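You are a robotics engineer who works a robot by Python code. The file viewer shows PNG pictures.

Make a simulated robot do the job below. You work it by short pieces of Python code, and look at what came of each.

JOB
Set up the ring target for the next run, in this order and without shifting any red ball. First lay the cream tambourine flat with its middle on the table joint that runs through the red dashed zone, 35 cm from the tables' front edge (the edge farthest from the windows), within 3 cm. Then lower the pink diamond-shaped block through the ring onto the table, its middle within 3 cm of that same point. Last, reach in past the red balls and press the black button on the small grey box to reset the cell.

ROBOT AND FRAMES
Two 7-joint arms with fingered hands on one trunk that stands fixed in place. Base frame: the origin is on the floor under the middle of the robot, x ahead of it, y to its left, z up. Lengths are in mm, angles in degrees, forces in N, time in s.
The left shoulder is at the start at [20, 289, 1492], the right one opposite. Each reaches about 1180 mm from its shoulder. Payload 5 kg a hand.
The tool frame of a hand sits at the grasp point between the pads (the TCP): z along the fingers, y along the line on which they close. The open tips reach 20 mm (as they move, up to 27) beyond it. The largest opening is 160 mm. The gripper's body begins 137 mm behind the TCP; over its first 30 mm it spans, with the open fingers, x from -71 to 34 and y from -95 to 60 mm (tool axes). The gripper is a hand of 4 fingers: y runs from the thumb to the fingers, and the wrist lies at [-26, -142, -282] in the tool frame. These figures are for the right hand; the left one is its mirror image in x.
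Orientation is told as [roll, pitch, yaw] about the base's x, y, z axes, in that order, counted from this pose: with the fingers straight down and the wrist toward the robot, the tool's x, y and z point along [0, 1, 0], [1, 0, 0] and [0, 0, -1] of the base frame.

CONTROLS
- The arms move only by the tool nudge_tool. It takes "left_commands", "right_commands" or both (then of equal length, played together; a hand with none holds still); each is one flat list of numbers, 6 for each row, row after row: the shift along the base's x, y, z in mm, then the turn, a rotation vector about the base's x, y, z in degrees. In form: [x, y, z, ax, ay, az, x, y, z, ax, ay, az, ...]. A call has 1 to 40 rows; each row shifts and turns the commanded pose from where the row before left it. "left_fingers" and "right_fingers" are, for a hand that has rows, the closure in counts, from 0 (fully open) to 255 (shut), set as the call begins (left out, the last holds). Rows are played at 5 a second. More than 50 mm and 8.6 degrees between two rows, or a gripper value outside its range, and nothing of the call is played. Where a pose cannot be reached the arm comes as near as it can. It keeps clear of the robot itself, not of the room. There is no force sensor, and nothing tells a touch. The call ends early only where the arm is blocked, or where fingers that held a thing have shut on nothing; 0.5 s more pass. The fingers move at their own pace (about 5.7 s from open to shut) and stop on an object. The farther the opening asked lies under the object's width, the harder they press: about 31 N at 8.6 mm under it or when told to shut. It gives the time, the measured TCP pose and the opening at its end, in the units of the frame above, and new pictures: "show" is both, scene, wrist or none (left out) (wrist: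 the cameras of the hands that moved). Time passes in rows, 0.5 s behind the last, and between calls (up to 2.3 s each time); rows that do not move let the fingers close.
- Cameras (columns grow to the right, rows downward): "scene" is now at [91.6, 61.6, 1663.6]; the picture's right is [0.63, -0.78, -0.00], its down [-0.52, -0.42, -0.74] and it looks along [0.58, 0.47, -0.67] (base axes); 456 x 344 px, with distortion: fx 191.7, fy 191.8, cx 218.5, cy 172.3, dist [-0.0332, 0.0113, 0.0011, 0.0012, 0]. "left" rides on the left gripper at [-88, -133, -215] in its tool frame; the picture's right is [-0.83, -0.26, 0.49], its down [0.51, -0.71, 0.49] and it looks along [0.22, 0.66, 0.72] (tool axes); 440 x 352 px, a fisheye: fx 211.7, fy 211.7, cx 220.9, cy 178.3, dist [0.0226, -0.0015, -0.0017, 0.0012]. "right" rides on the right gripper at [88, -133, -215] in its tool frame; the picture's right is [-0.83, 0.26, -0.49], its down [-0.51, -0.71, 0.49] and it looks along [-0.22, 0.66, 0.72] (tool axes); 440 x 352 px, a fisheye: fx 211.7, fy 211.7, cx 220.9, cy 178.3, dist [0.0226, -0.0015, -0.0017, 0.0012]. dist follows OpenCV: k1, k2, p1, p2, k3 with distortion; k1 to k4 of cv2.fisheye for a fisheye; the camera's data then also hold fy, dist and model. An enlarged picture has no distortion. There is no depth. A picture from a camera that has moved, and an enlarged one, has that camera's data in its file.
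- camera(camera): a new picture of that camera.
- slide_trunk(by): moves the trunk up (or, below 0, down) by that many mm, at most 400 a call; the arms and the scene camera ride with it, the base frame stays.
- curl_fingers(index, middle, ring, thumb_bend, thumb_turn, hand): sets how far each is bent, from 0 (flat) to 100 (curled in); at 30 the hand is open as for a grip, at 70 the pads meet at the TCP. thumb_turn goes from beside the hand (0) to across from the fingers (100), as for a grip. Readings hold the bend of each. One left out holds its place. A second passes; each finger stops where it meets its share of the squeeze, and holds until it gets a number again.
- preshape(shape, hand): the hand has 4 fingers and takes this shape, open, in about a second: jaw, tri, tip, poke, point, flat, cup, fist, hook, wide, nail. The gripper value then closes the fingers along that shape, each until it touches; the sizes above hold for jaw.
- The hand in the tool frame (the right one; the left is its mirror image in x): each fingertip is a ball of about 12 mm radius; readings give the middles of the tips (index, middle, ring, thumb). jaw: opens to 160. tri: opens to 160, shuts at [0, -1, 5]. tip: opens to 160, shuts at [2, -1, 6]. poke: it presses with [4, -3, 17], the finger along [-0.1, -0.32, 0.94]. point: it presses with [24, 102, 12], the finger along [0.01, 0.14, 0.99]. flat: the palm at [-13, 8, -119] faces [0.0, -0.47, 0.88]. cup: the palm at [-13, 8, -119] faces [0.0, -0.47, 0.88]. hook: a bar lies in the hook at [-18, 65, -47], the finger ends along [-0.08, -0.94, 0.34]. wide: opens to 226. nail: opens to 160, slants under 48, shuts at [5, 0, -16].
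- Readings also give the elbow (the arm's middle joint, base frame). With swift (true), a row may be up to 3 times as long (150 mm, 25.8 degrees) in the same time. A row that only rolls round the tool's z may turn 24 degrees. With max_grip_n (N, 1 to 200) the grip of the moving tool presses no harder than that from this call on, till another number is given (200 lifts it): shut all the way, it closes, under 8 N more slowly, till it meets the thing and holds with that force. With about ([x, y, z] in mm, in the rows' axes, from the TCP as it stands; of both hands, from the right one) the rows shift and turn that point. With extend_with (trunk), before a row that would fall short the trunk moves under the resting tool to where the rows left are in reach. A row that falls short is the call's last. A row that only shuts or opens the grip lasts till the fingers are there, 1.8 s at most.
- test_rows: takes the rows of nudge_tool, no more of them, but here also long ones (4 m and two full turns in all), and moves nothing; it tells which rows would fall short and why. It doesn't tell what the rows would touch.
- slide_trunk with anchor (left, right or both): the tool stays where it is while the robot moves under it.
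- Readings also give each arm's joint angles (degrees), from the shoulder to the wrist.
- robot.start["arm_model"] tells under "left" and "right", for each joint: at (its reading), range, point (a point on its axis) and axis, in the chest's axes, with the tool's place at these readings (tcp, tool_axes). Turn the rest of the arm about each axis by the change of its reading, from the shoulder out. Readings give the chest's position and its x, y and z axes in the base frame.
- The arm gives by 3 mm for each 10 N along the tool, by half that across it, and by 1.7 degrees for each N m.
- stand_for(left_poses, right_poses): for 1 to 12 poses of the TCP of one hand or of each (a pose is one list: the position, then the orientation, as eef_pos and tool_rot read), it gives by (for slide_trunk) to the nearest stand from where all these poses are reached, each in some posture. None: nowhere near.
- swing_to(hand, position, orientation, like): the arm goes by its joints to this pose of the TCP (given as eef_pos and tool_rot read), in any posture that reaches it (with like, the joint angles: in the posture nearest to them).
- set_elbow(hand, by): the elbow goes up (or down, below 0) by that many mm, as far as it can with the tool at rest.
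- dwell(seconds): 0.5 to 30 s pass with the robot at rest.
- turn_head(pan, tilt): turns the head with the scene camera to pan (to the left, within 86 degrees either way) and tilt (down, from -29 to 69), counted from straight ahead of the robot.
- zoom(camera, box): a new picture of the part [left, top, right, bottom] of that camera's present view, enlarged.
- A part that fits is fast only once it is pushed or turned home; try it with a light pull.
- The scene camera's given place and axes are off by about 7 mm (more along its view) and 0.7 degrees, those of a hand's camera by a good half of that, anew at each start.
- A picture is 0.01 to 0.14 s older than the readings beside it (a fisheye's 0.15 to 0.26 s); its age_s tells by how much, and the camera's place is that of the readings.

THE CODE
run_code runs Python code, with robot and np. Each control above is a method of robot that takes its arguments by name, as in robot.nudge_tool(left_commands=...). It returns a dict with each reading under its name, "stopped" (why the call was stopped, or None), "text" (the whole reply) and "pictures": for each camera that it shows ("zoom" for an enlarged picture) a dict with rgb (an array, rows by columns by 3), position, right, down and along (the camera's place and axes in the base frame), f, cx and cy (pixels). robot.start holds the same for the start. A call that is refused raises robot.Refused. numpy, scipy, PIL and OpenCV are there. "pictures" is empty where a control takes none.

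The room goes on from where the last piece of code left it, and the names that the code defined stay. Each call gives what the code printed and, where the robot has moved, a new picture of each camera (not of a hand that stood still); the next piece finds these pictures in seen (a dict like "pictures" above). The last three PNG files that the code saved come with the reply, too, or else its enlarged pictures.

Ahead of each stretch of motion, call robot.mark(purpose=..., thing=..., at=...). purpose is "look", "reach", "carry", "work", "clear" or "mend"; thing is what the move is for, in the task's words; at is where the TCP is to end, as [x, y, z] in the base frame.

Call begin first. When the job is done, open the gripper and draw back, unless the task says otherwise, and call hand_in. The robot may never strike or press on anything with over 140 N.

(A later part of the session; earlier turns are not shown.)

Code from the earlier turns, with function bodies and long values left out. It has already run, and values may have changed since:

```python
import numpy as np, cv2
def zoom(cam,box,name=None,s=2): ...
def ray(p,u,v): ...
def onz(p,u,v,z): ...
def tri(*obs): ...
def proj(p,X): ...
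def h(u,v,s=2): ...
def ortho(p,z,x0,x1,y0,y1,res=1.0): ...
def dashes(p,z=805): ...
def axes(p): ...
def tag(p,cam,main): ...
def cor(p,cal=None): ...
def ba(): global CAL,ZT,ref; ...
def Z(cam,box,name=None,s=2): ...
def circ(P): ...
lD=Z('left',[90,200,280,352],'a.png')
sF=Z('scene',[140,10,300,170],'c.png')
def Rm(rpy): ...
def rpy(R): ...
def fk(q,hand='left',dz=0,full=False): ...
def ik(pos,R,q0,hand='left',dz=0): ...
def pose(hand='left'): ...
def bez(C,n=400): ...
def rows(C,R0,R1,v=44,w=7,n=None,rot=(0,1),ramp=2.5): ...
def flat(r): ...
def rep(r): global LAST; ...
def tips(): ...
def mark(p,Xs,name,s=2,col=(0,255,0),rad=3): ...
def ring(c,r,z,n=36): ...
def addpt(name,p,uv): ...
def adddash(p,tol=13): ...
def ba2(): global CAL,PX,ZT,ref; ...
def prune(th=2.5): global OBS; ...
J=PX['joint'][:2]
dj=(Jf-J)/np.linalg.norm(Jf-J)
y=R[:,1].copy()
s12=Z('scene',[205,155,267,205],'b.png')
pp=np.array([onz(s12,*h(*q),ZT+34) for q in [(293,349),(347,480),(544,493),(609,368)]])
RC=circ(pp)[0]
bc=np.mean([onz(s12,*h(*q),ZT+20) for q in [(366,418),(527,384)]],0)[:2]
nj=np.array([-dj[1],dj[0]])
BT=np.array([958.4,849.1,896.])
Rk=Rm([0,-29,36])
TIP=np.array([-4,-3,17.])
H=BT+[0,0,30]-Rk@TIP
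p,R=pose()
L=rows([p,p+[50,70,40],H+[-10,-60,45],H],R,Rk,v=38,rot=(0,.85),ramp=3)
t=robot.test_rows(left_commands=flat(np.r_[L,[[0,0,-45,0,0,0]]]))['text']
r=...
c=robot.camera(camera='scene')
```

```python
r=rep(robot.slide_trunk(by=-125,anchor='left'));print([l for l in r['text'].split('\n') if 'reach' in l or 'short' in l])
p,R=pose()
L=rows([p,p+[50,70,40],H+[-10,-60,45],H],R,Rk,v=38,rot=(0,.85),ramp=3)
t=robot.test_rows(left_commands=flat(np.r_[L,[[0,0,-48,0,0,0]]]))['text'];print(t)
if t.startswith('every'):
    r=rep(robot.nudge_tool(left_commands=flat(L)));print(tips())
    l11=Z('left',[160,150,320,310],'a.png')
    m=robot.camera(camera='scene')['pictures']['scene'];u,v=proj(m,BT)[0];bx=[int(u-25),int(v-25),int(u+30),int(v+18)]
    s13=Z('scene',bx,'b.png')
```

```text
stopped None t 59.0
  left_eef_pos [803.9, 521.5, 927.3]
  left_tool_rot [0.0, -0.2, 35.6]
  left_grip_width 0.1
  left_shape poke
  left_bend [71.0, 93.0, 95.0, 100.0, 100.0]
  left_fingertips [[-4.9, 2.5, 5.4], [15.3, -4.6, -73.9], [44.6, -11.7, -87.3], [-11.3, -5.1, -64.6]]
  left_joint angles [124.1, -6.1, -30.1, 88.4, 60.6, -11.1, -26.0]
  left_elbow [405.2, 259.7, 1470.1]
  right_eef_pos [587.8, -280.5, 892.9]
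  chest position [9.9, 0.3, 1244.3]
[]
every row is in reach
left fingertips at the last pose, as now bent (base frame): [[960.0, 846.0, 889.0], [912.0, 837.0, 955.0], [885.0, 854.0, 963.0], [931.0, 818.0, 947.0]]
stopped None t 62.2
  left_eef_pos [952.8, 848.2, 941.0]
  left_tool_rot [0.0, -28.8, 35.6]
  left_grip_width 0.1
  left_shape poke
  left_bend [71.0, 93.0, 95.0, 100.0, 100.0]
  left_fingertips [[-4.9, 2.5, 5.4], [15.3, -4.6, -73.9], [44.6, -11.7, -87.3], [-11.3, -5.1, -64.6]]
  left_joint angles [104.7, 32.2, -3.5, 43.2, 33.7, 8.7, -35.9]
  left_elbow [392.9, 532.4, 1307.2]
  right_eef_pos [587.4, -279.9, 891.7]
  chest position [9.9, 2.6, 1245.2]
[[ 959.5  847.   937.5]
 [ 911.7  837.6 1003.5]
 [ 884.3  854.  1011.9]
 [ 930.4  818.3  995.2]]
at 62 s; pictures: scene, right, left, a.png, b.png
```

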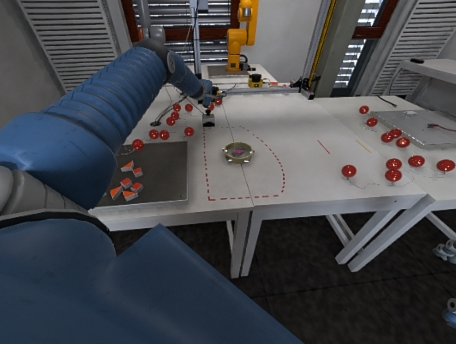

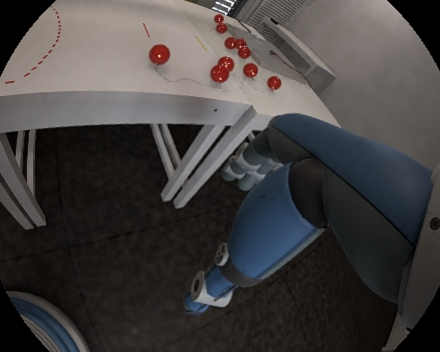

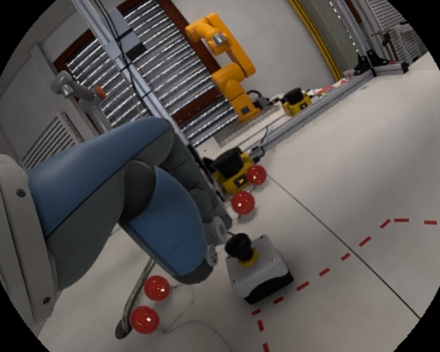

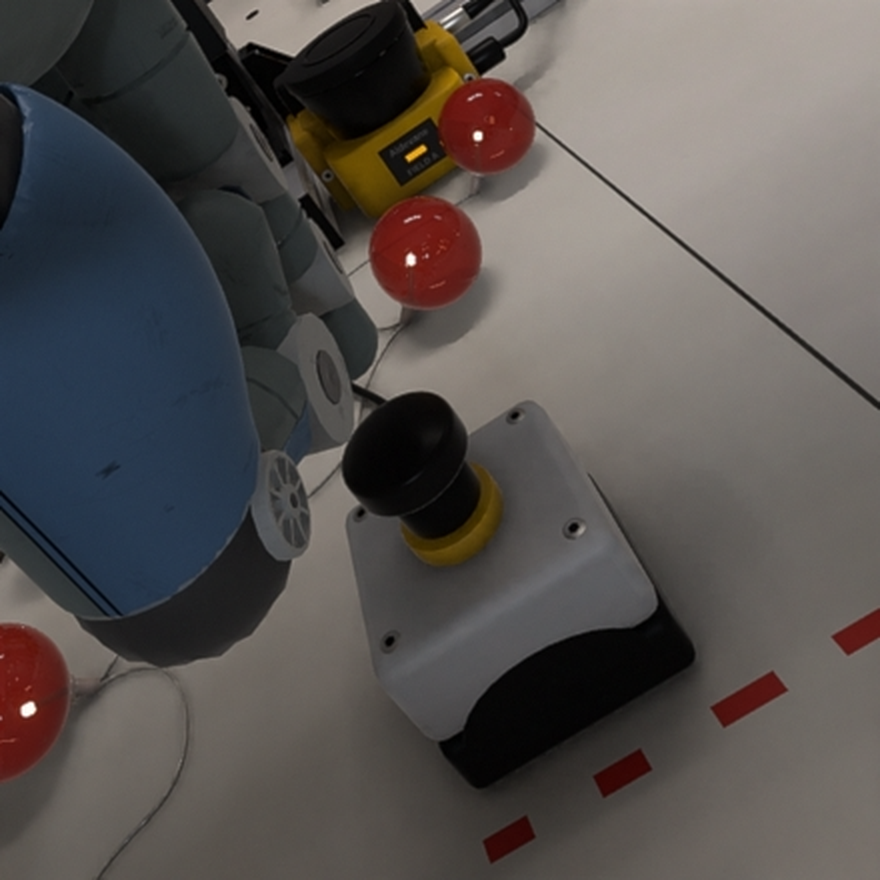

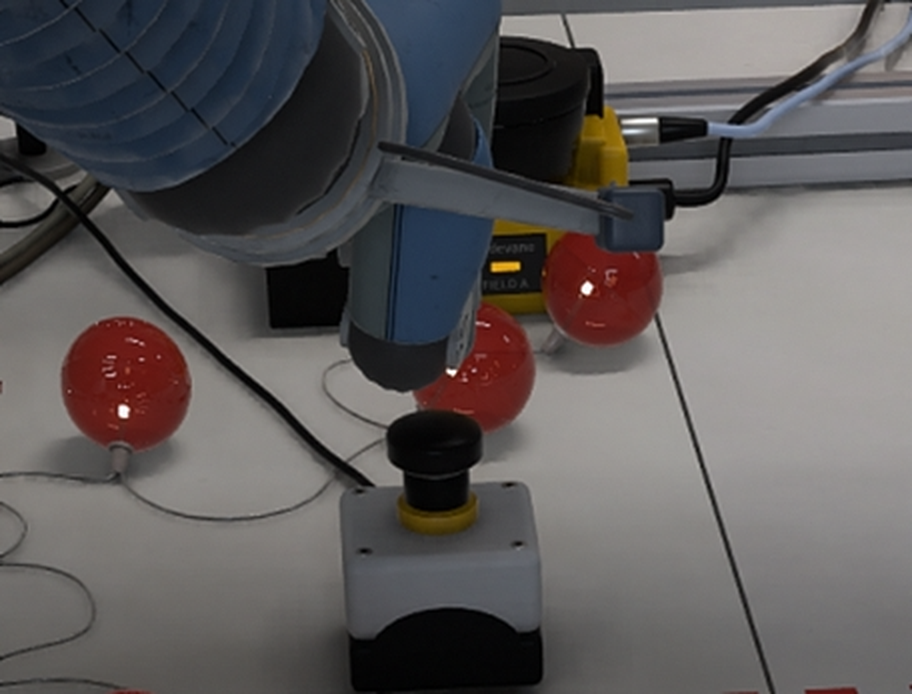

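```python
sc=np.array([onz(l11,*h(*q),858.1) for q in [(389,641),(574,528),(514,415),(360,515)]]);print(sc,sc.mean(0))
bxy=(sc.mean(0)[:2]*2+BT[:2])/3
p,R=pose();tp=tips()[0]
E=p+np.r_[bxy-tp[:2],896+12-10-tp[2]];print(E-p)
if np.linalg.norm((E-p)[:2])<9:
    robot.mark(purpose='work',thing='black button on the small grey box',at=flat(E))
    d=E-p
    L=np.zeros((7,6));L[:2,:2]=d[:2]/2;L[:,2]=d[2]*np.array([7,9,8,5,4,4,3])/40
    r=rep(robot.nudge_tool(left_commands=flat(L)));print(tips())
    l12=Z('left',[160,150,320,310],'a.png');s14=Z('scene',bx,'b.png')
```

```text
[[916.9 854.7 858.1]
 [959.7 809.9 858.1]
 [999.  848.2 858.1]
 [955.  892.1 858.1]] [957.6 851.2 858.1]
[ -1.7   3.5 -39.5]
stopped None t 64.2
  left_eef_pos [953.0, 853.7, 908.8]
  left_tool_rot [-0.3, -29.4, 36.2]
  left_grip_width 0.1
  left_shape poke
  left_bend [71.0, 93.0, 95.0, 100.0, 100.0]
  left_fingertips [[-5.4, 1.3, 5.1], [15.3, -4.6, -73.9], [44.6, -11.7, -87.3], [-11.3, -5.1, -64.6]]
  left_joint angles [99.4, 32.9, -0.3, 38.8, 32.0, 9.3, -34.4]
  left_elbow [396.3, 533.7, 1273.3]
  right_eef_pos [587.4, -279.9, 891.7]
  chest position [8.0, 1.3, 1244.7]
[[959.1 851.5 905. ]
 [911.3 842.6 970.9]
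 [883.7 858.8 978.9]
 [930.3 823.5 962.6]]
at 64 s; pictures: scene, left, a.png, b.png
```

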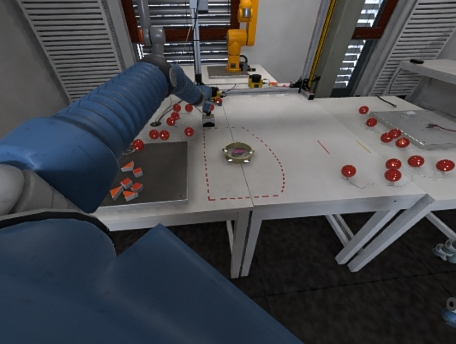

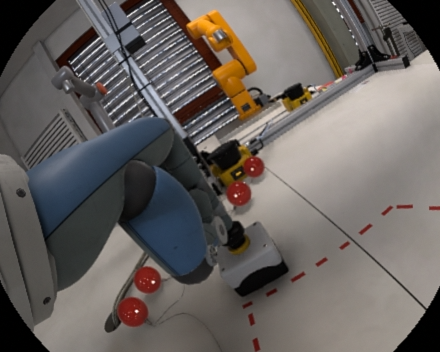

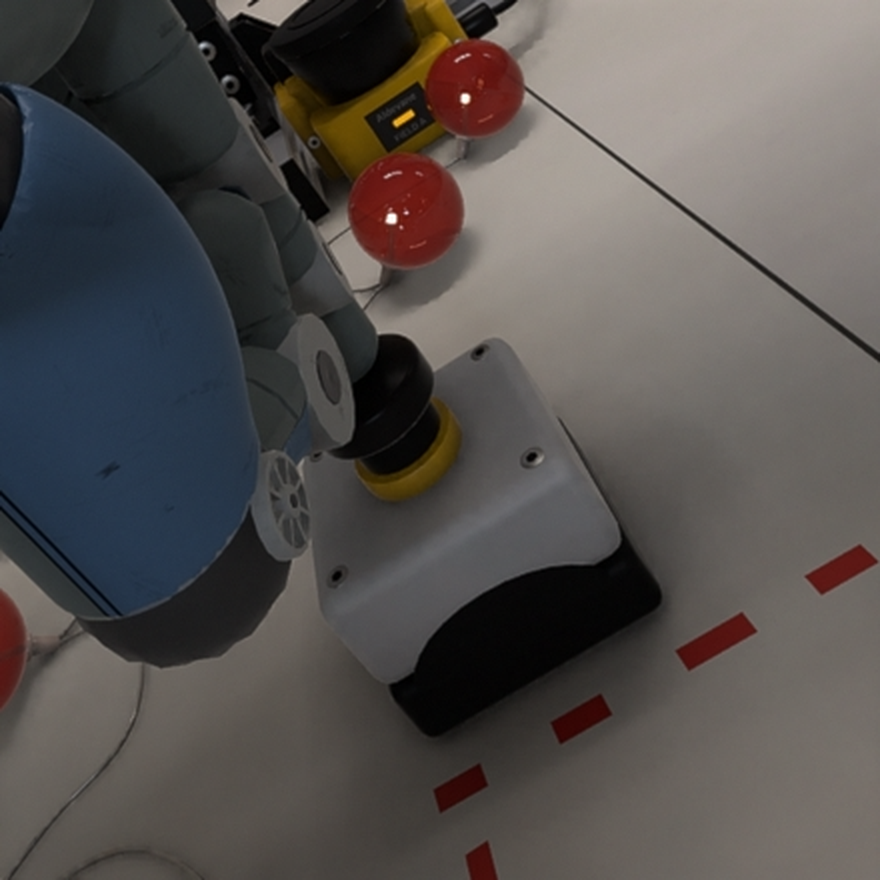

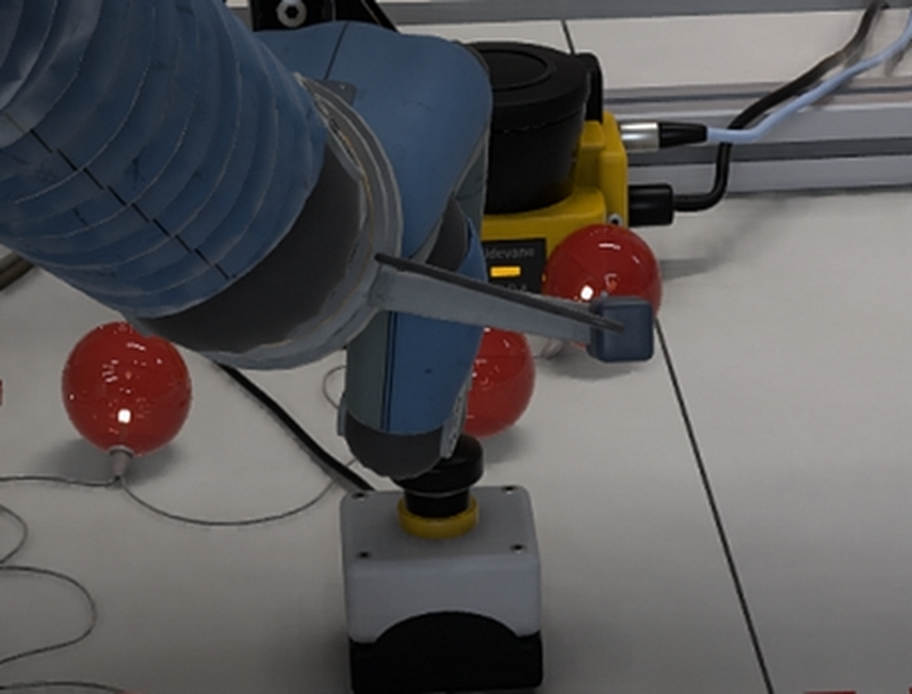

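```python
la=Z('left',[212,212,262,262],'a.png')
r=rep(robot.nudge_tool(left_commands=[0,0,-3,0,0,0]));print(tips())
lb=Z('left',[212,212,262,262],'b.png');lc=Z('left',[200,70,330,190],'c.png')
```

```text
stopped None t 64.9
  left_eef_pos [953.1, 853.6, 908.5]
  left_tool_rot [-0.3, -29.6, 36.4]
  left_grip_width 0.1
  left_shape poke
  left_bend [71.0, 93.0, 95.0, 100.0, 100.0]
  left_fingertips [[-5.4, 1.3, 5.1], [15.3, -4.6, -73.9], [44.6, -11.7, -87.3], [-11.3, -5.1, -64.6]]
  left_joint angles [99.3, 33.0, 0.2, 38.8, 31.6, 9.6, -34.3]
  left_elbow [397.4, 530.6, 1270.3]
  right_eef_pos [587.2, -280.2, 891.8]
  chest position [7.6, 1.1, 1244.7]
[[959.2 851.4 904.7]
 [911.2 842.2 970.4]
 [883.6 858.3 978.4]
 [930.3 823.2 962.2]]
at 65 s; pictures: scene, a.png, b.png, c.png
```

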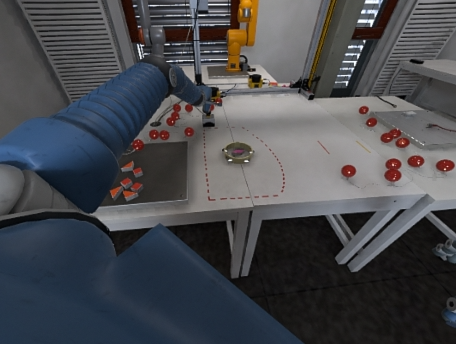

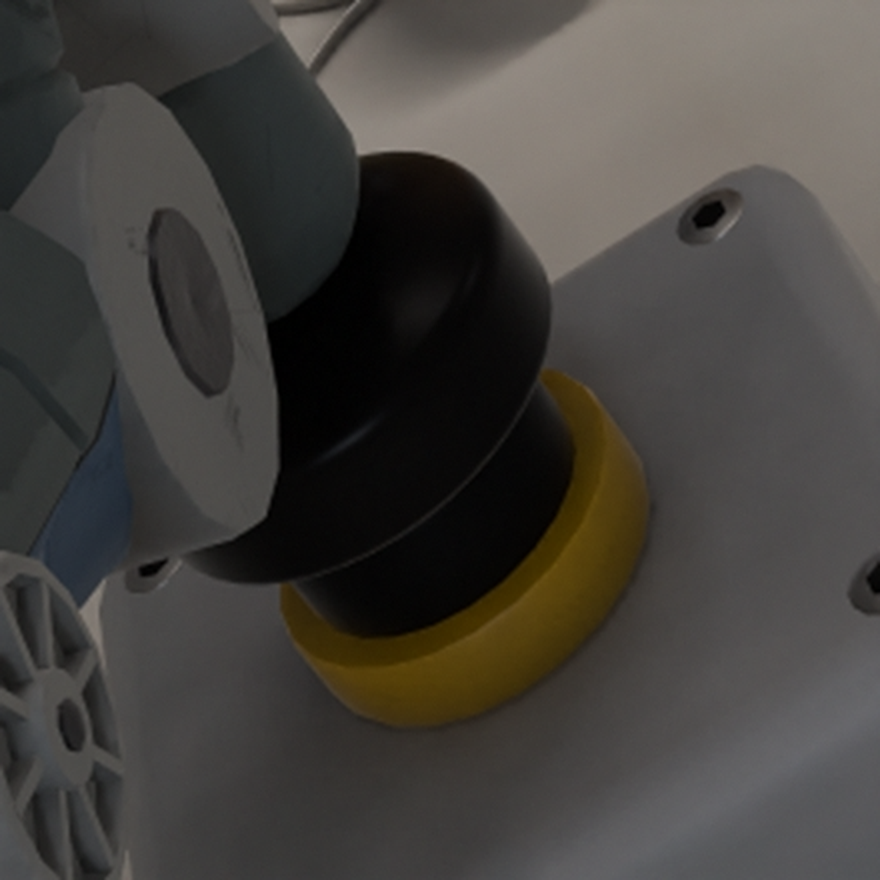

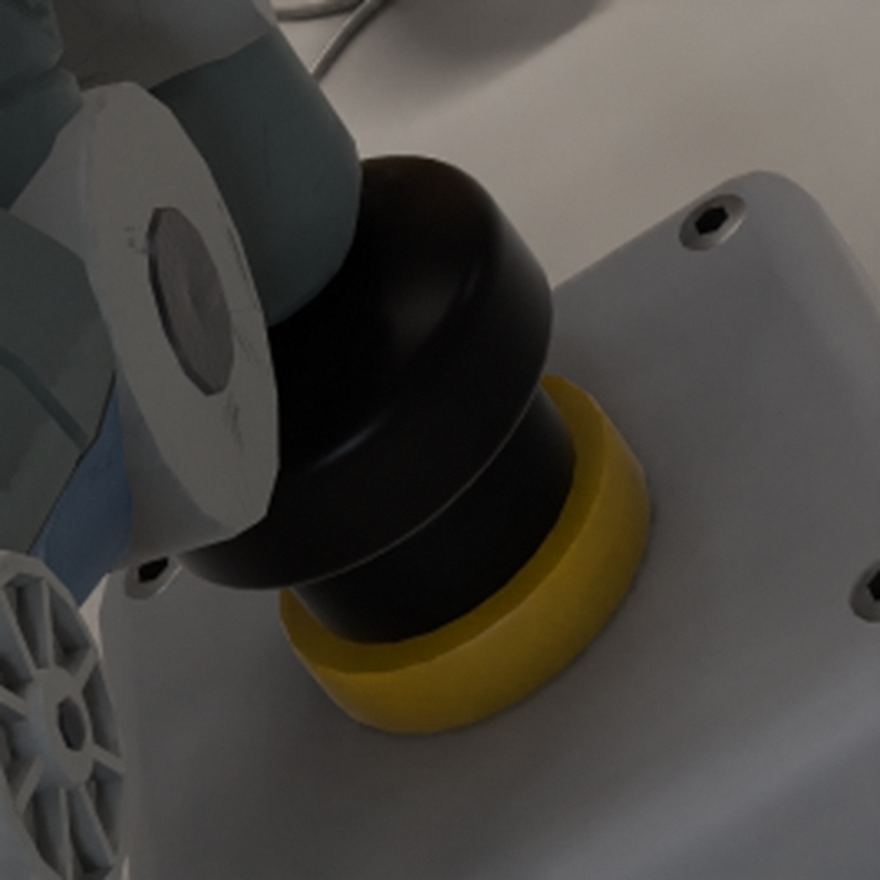

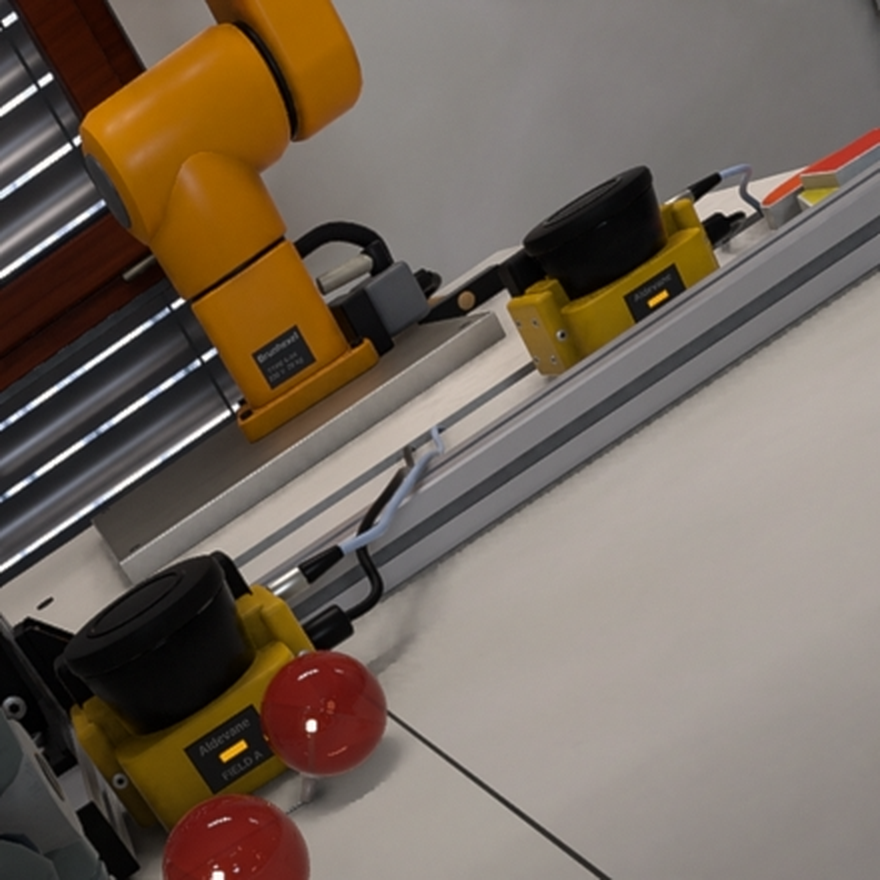

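```python
robot.mark(purpose='clear',thing='black button on the small grey box',at=[950,850,960])
r=rep(robot.nudge_tool(left_commands=[0,0,10,0,0,0, 0,0,18,0,0,0, 0,0,20,0,0,0, -2,-2,12,0,0,0]));print(tips())
lb=Z('left',[160,150,320,310],'a.png');lc=Z('left',[200,70,330,200],'b.png')
```

```text
stopped None t 67.3
  left_eef_pos [949.9, 849.1, 958.4]
  left_tool_rot [0.1, -28.9, 36.0]
  left_grip_width 0.1
  left_shape poke
  left_bend [71.0, 93.0, 95.0, 100.0, 100.0]
  left_fingertips [[-5.4, 1.3, 5.1], [15.3, -4.6, -73.9], [44.6, -11.7, -87.3], [-10.9, -5.7, -65.6]]
  left_joint angles [107.1, 31.6, -6.0, 45.2, 34.4, 8.6, -35.1]
  left_elbow [394.5, 524.6, 1322.4]
  right_eef_pos [587.6, -279.8, 891.7]
  chest position [10.0, 2.1, 1244.1]
[[ 956.   846.9  954.6]
 [ 908.8  838.  1020.9]
 [ 881.3  854.2 1029.2]
 [ 926.7  818.6 1013.1]]
at 67 s; pictures: scene, left, a.png, b.png
```

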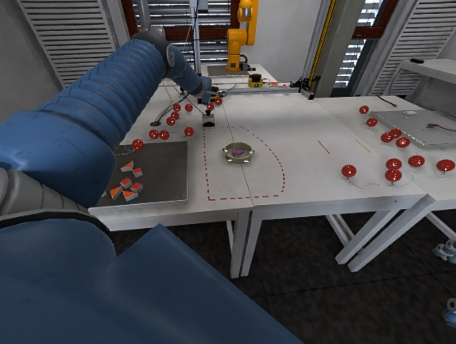

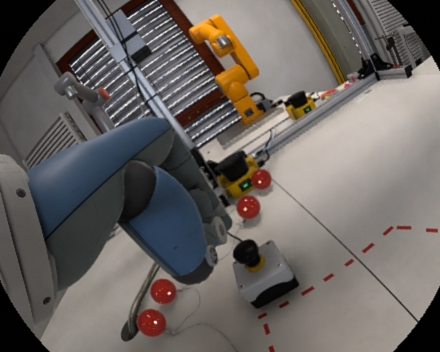

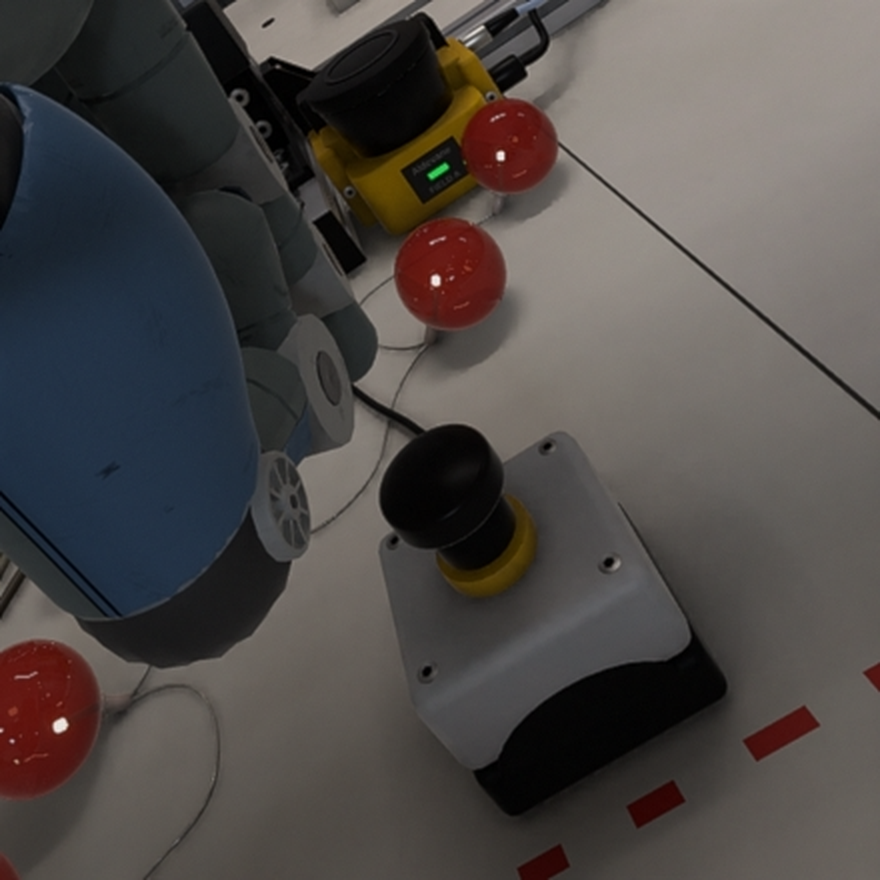

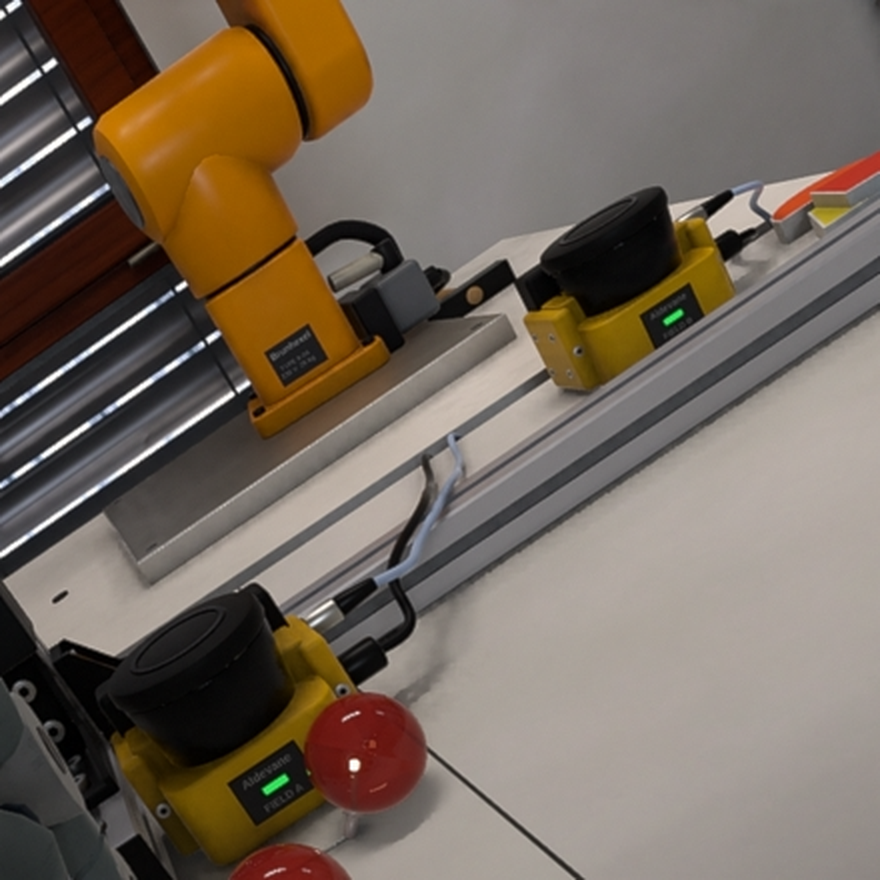

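```python
p,R=pose();E=np.array([640,730,1090.]);Re=Rm([0,-29,36])
robot.mark(purpose='clear',thing='black button on the small grey box',at=flat(E))
L=rows([p,p+[-25,-5,85],E],R,Re,v=42)
t=robot.test_rows(left_commands=flat(L))['text'];print(t)
if t.startswith('every'):
    r=rep(robot.nudge_tool(left_commands=flat(L)))
    r=rep(robot.preshape(shape='jaw',hand='left'))
    f1=Z('scene',[125,65,275,180])
    B0=np.array([onz(cor(sF),*h(*q),ZT+30) for q in [(452,521),(421,547),(339,552),(293,551),(288,591),(272,617),(343,666),(250,679),(211,677)]]+[onz(cor(lD),*h(283,286),860)])
    mark(f1,B0,'a.png')
    f2=Z('scene',[215,135,263,172],'b.png')
    f3=Z('left',[200,60,420,330],'c.png')
```

```text
every row is in reach
left fingertips at the last pose, as now bent (base frame): [[646.0, 728.0, 1086.0], [598.0, 720.0, 1152.0], [572.0, 736.0, 1160.0], [617.0, 700.0, 1144.0]]
stopped None t 70.4
  left_eef_pos [638.4, 730.7, 1090.2]
  left_tool_rot [0.1, -29.2, 35.7]
  left_grip_width 0.1
  left_shape poke
  left_bend [71.0, 93.0, 95.0, 100.0, 100.0]
  left_fingertips [[-5.4, 1.3, 5.1], [15.3, -4.6, -73.9], [44.6, -11.7, -87.3], [-10.9, -5.7, -65.6]]
  left_joint angles [167.7, 37.5, -25.8, 119.7, 14.3, 39.0, -36.0]
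  left_elbow [123.4, 574.3, 1574.5]
  right_eef_pos [587.6, -279.4, 892.7]
  chest position [6.5, 1.5, 1244.7]
stopped None t 71.3
  left_eef_pos [640.1, 731.3, 1089.4]
  left_tool_rot [-0.1, -29.4, 35.6]
  left_grip_width 147.0
  left_shape jaw
  left_bend [32.0, 35.0, 33.0, 33.0, 97.0]
  left_fingertips [[-10.2, 87.7, 7.0], [20.7, 82.5, 6.9], [48.1, 87.4, 2.0], [-1.4, -87.8, 6.0]]
  left_joint angles [167.7, 37.7, -25.8, 119.8, 14.1, 39.1, -35.9]
  left_elbow [123.7, 572.9, 1575.6]
  right_eef_pos [587.6, -279.7, 892.7]
  chest position [6.6, 1.6, 1244.7]
at 72 s; pictures: scene, left, a.png, b.png, c.png
```

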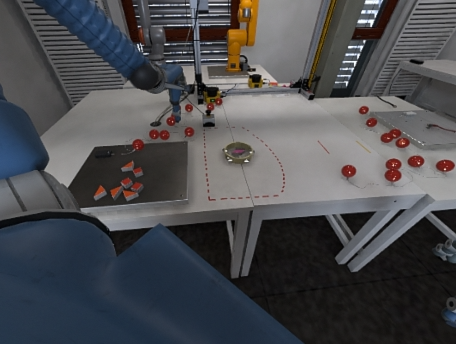

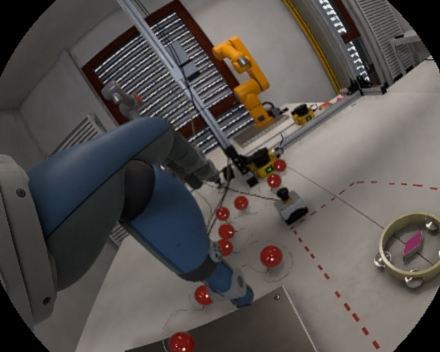

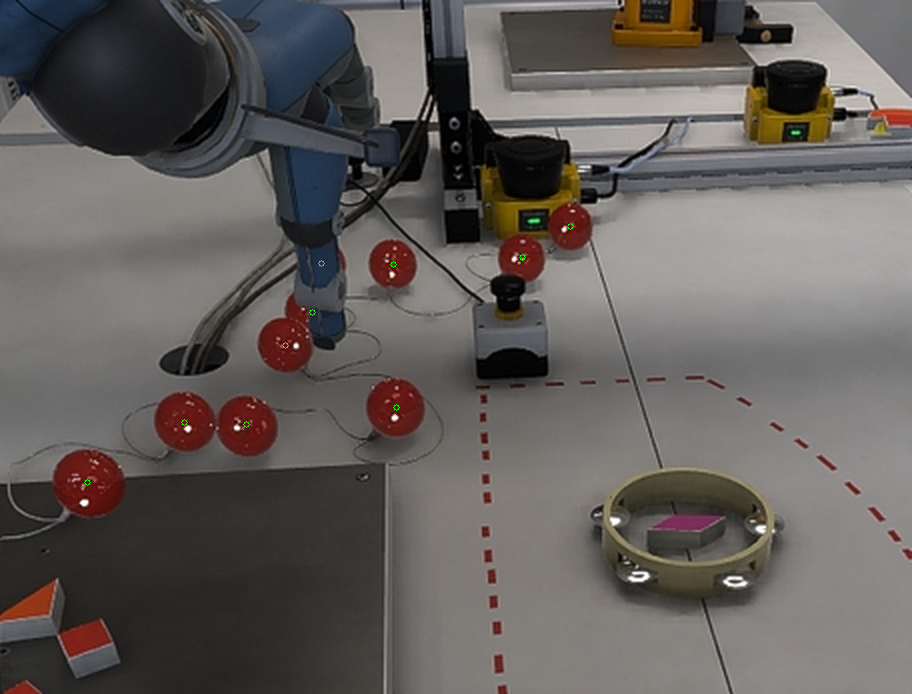

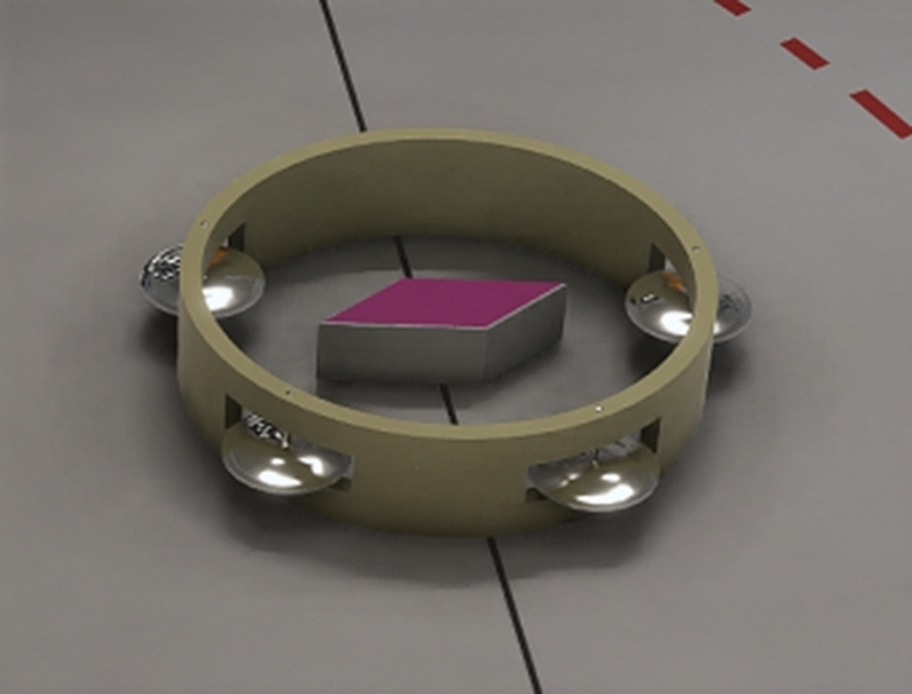

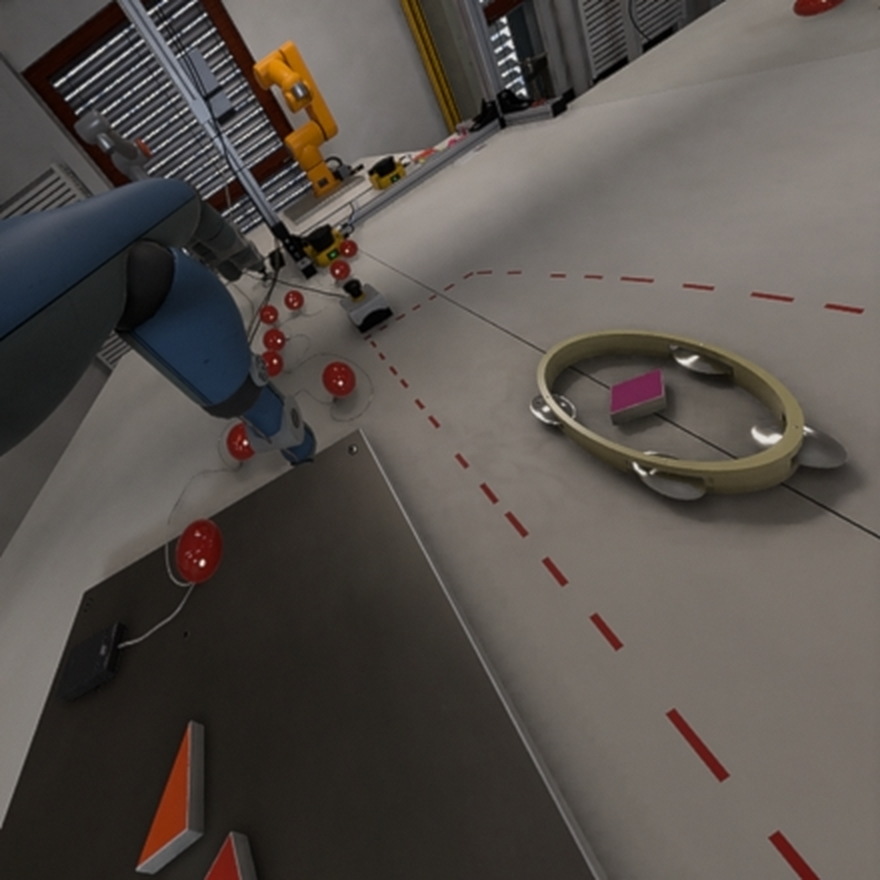

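Request:
hand_in()

```text
Handed in.
```

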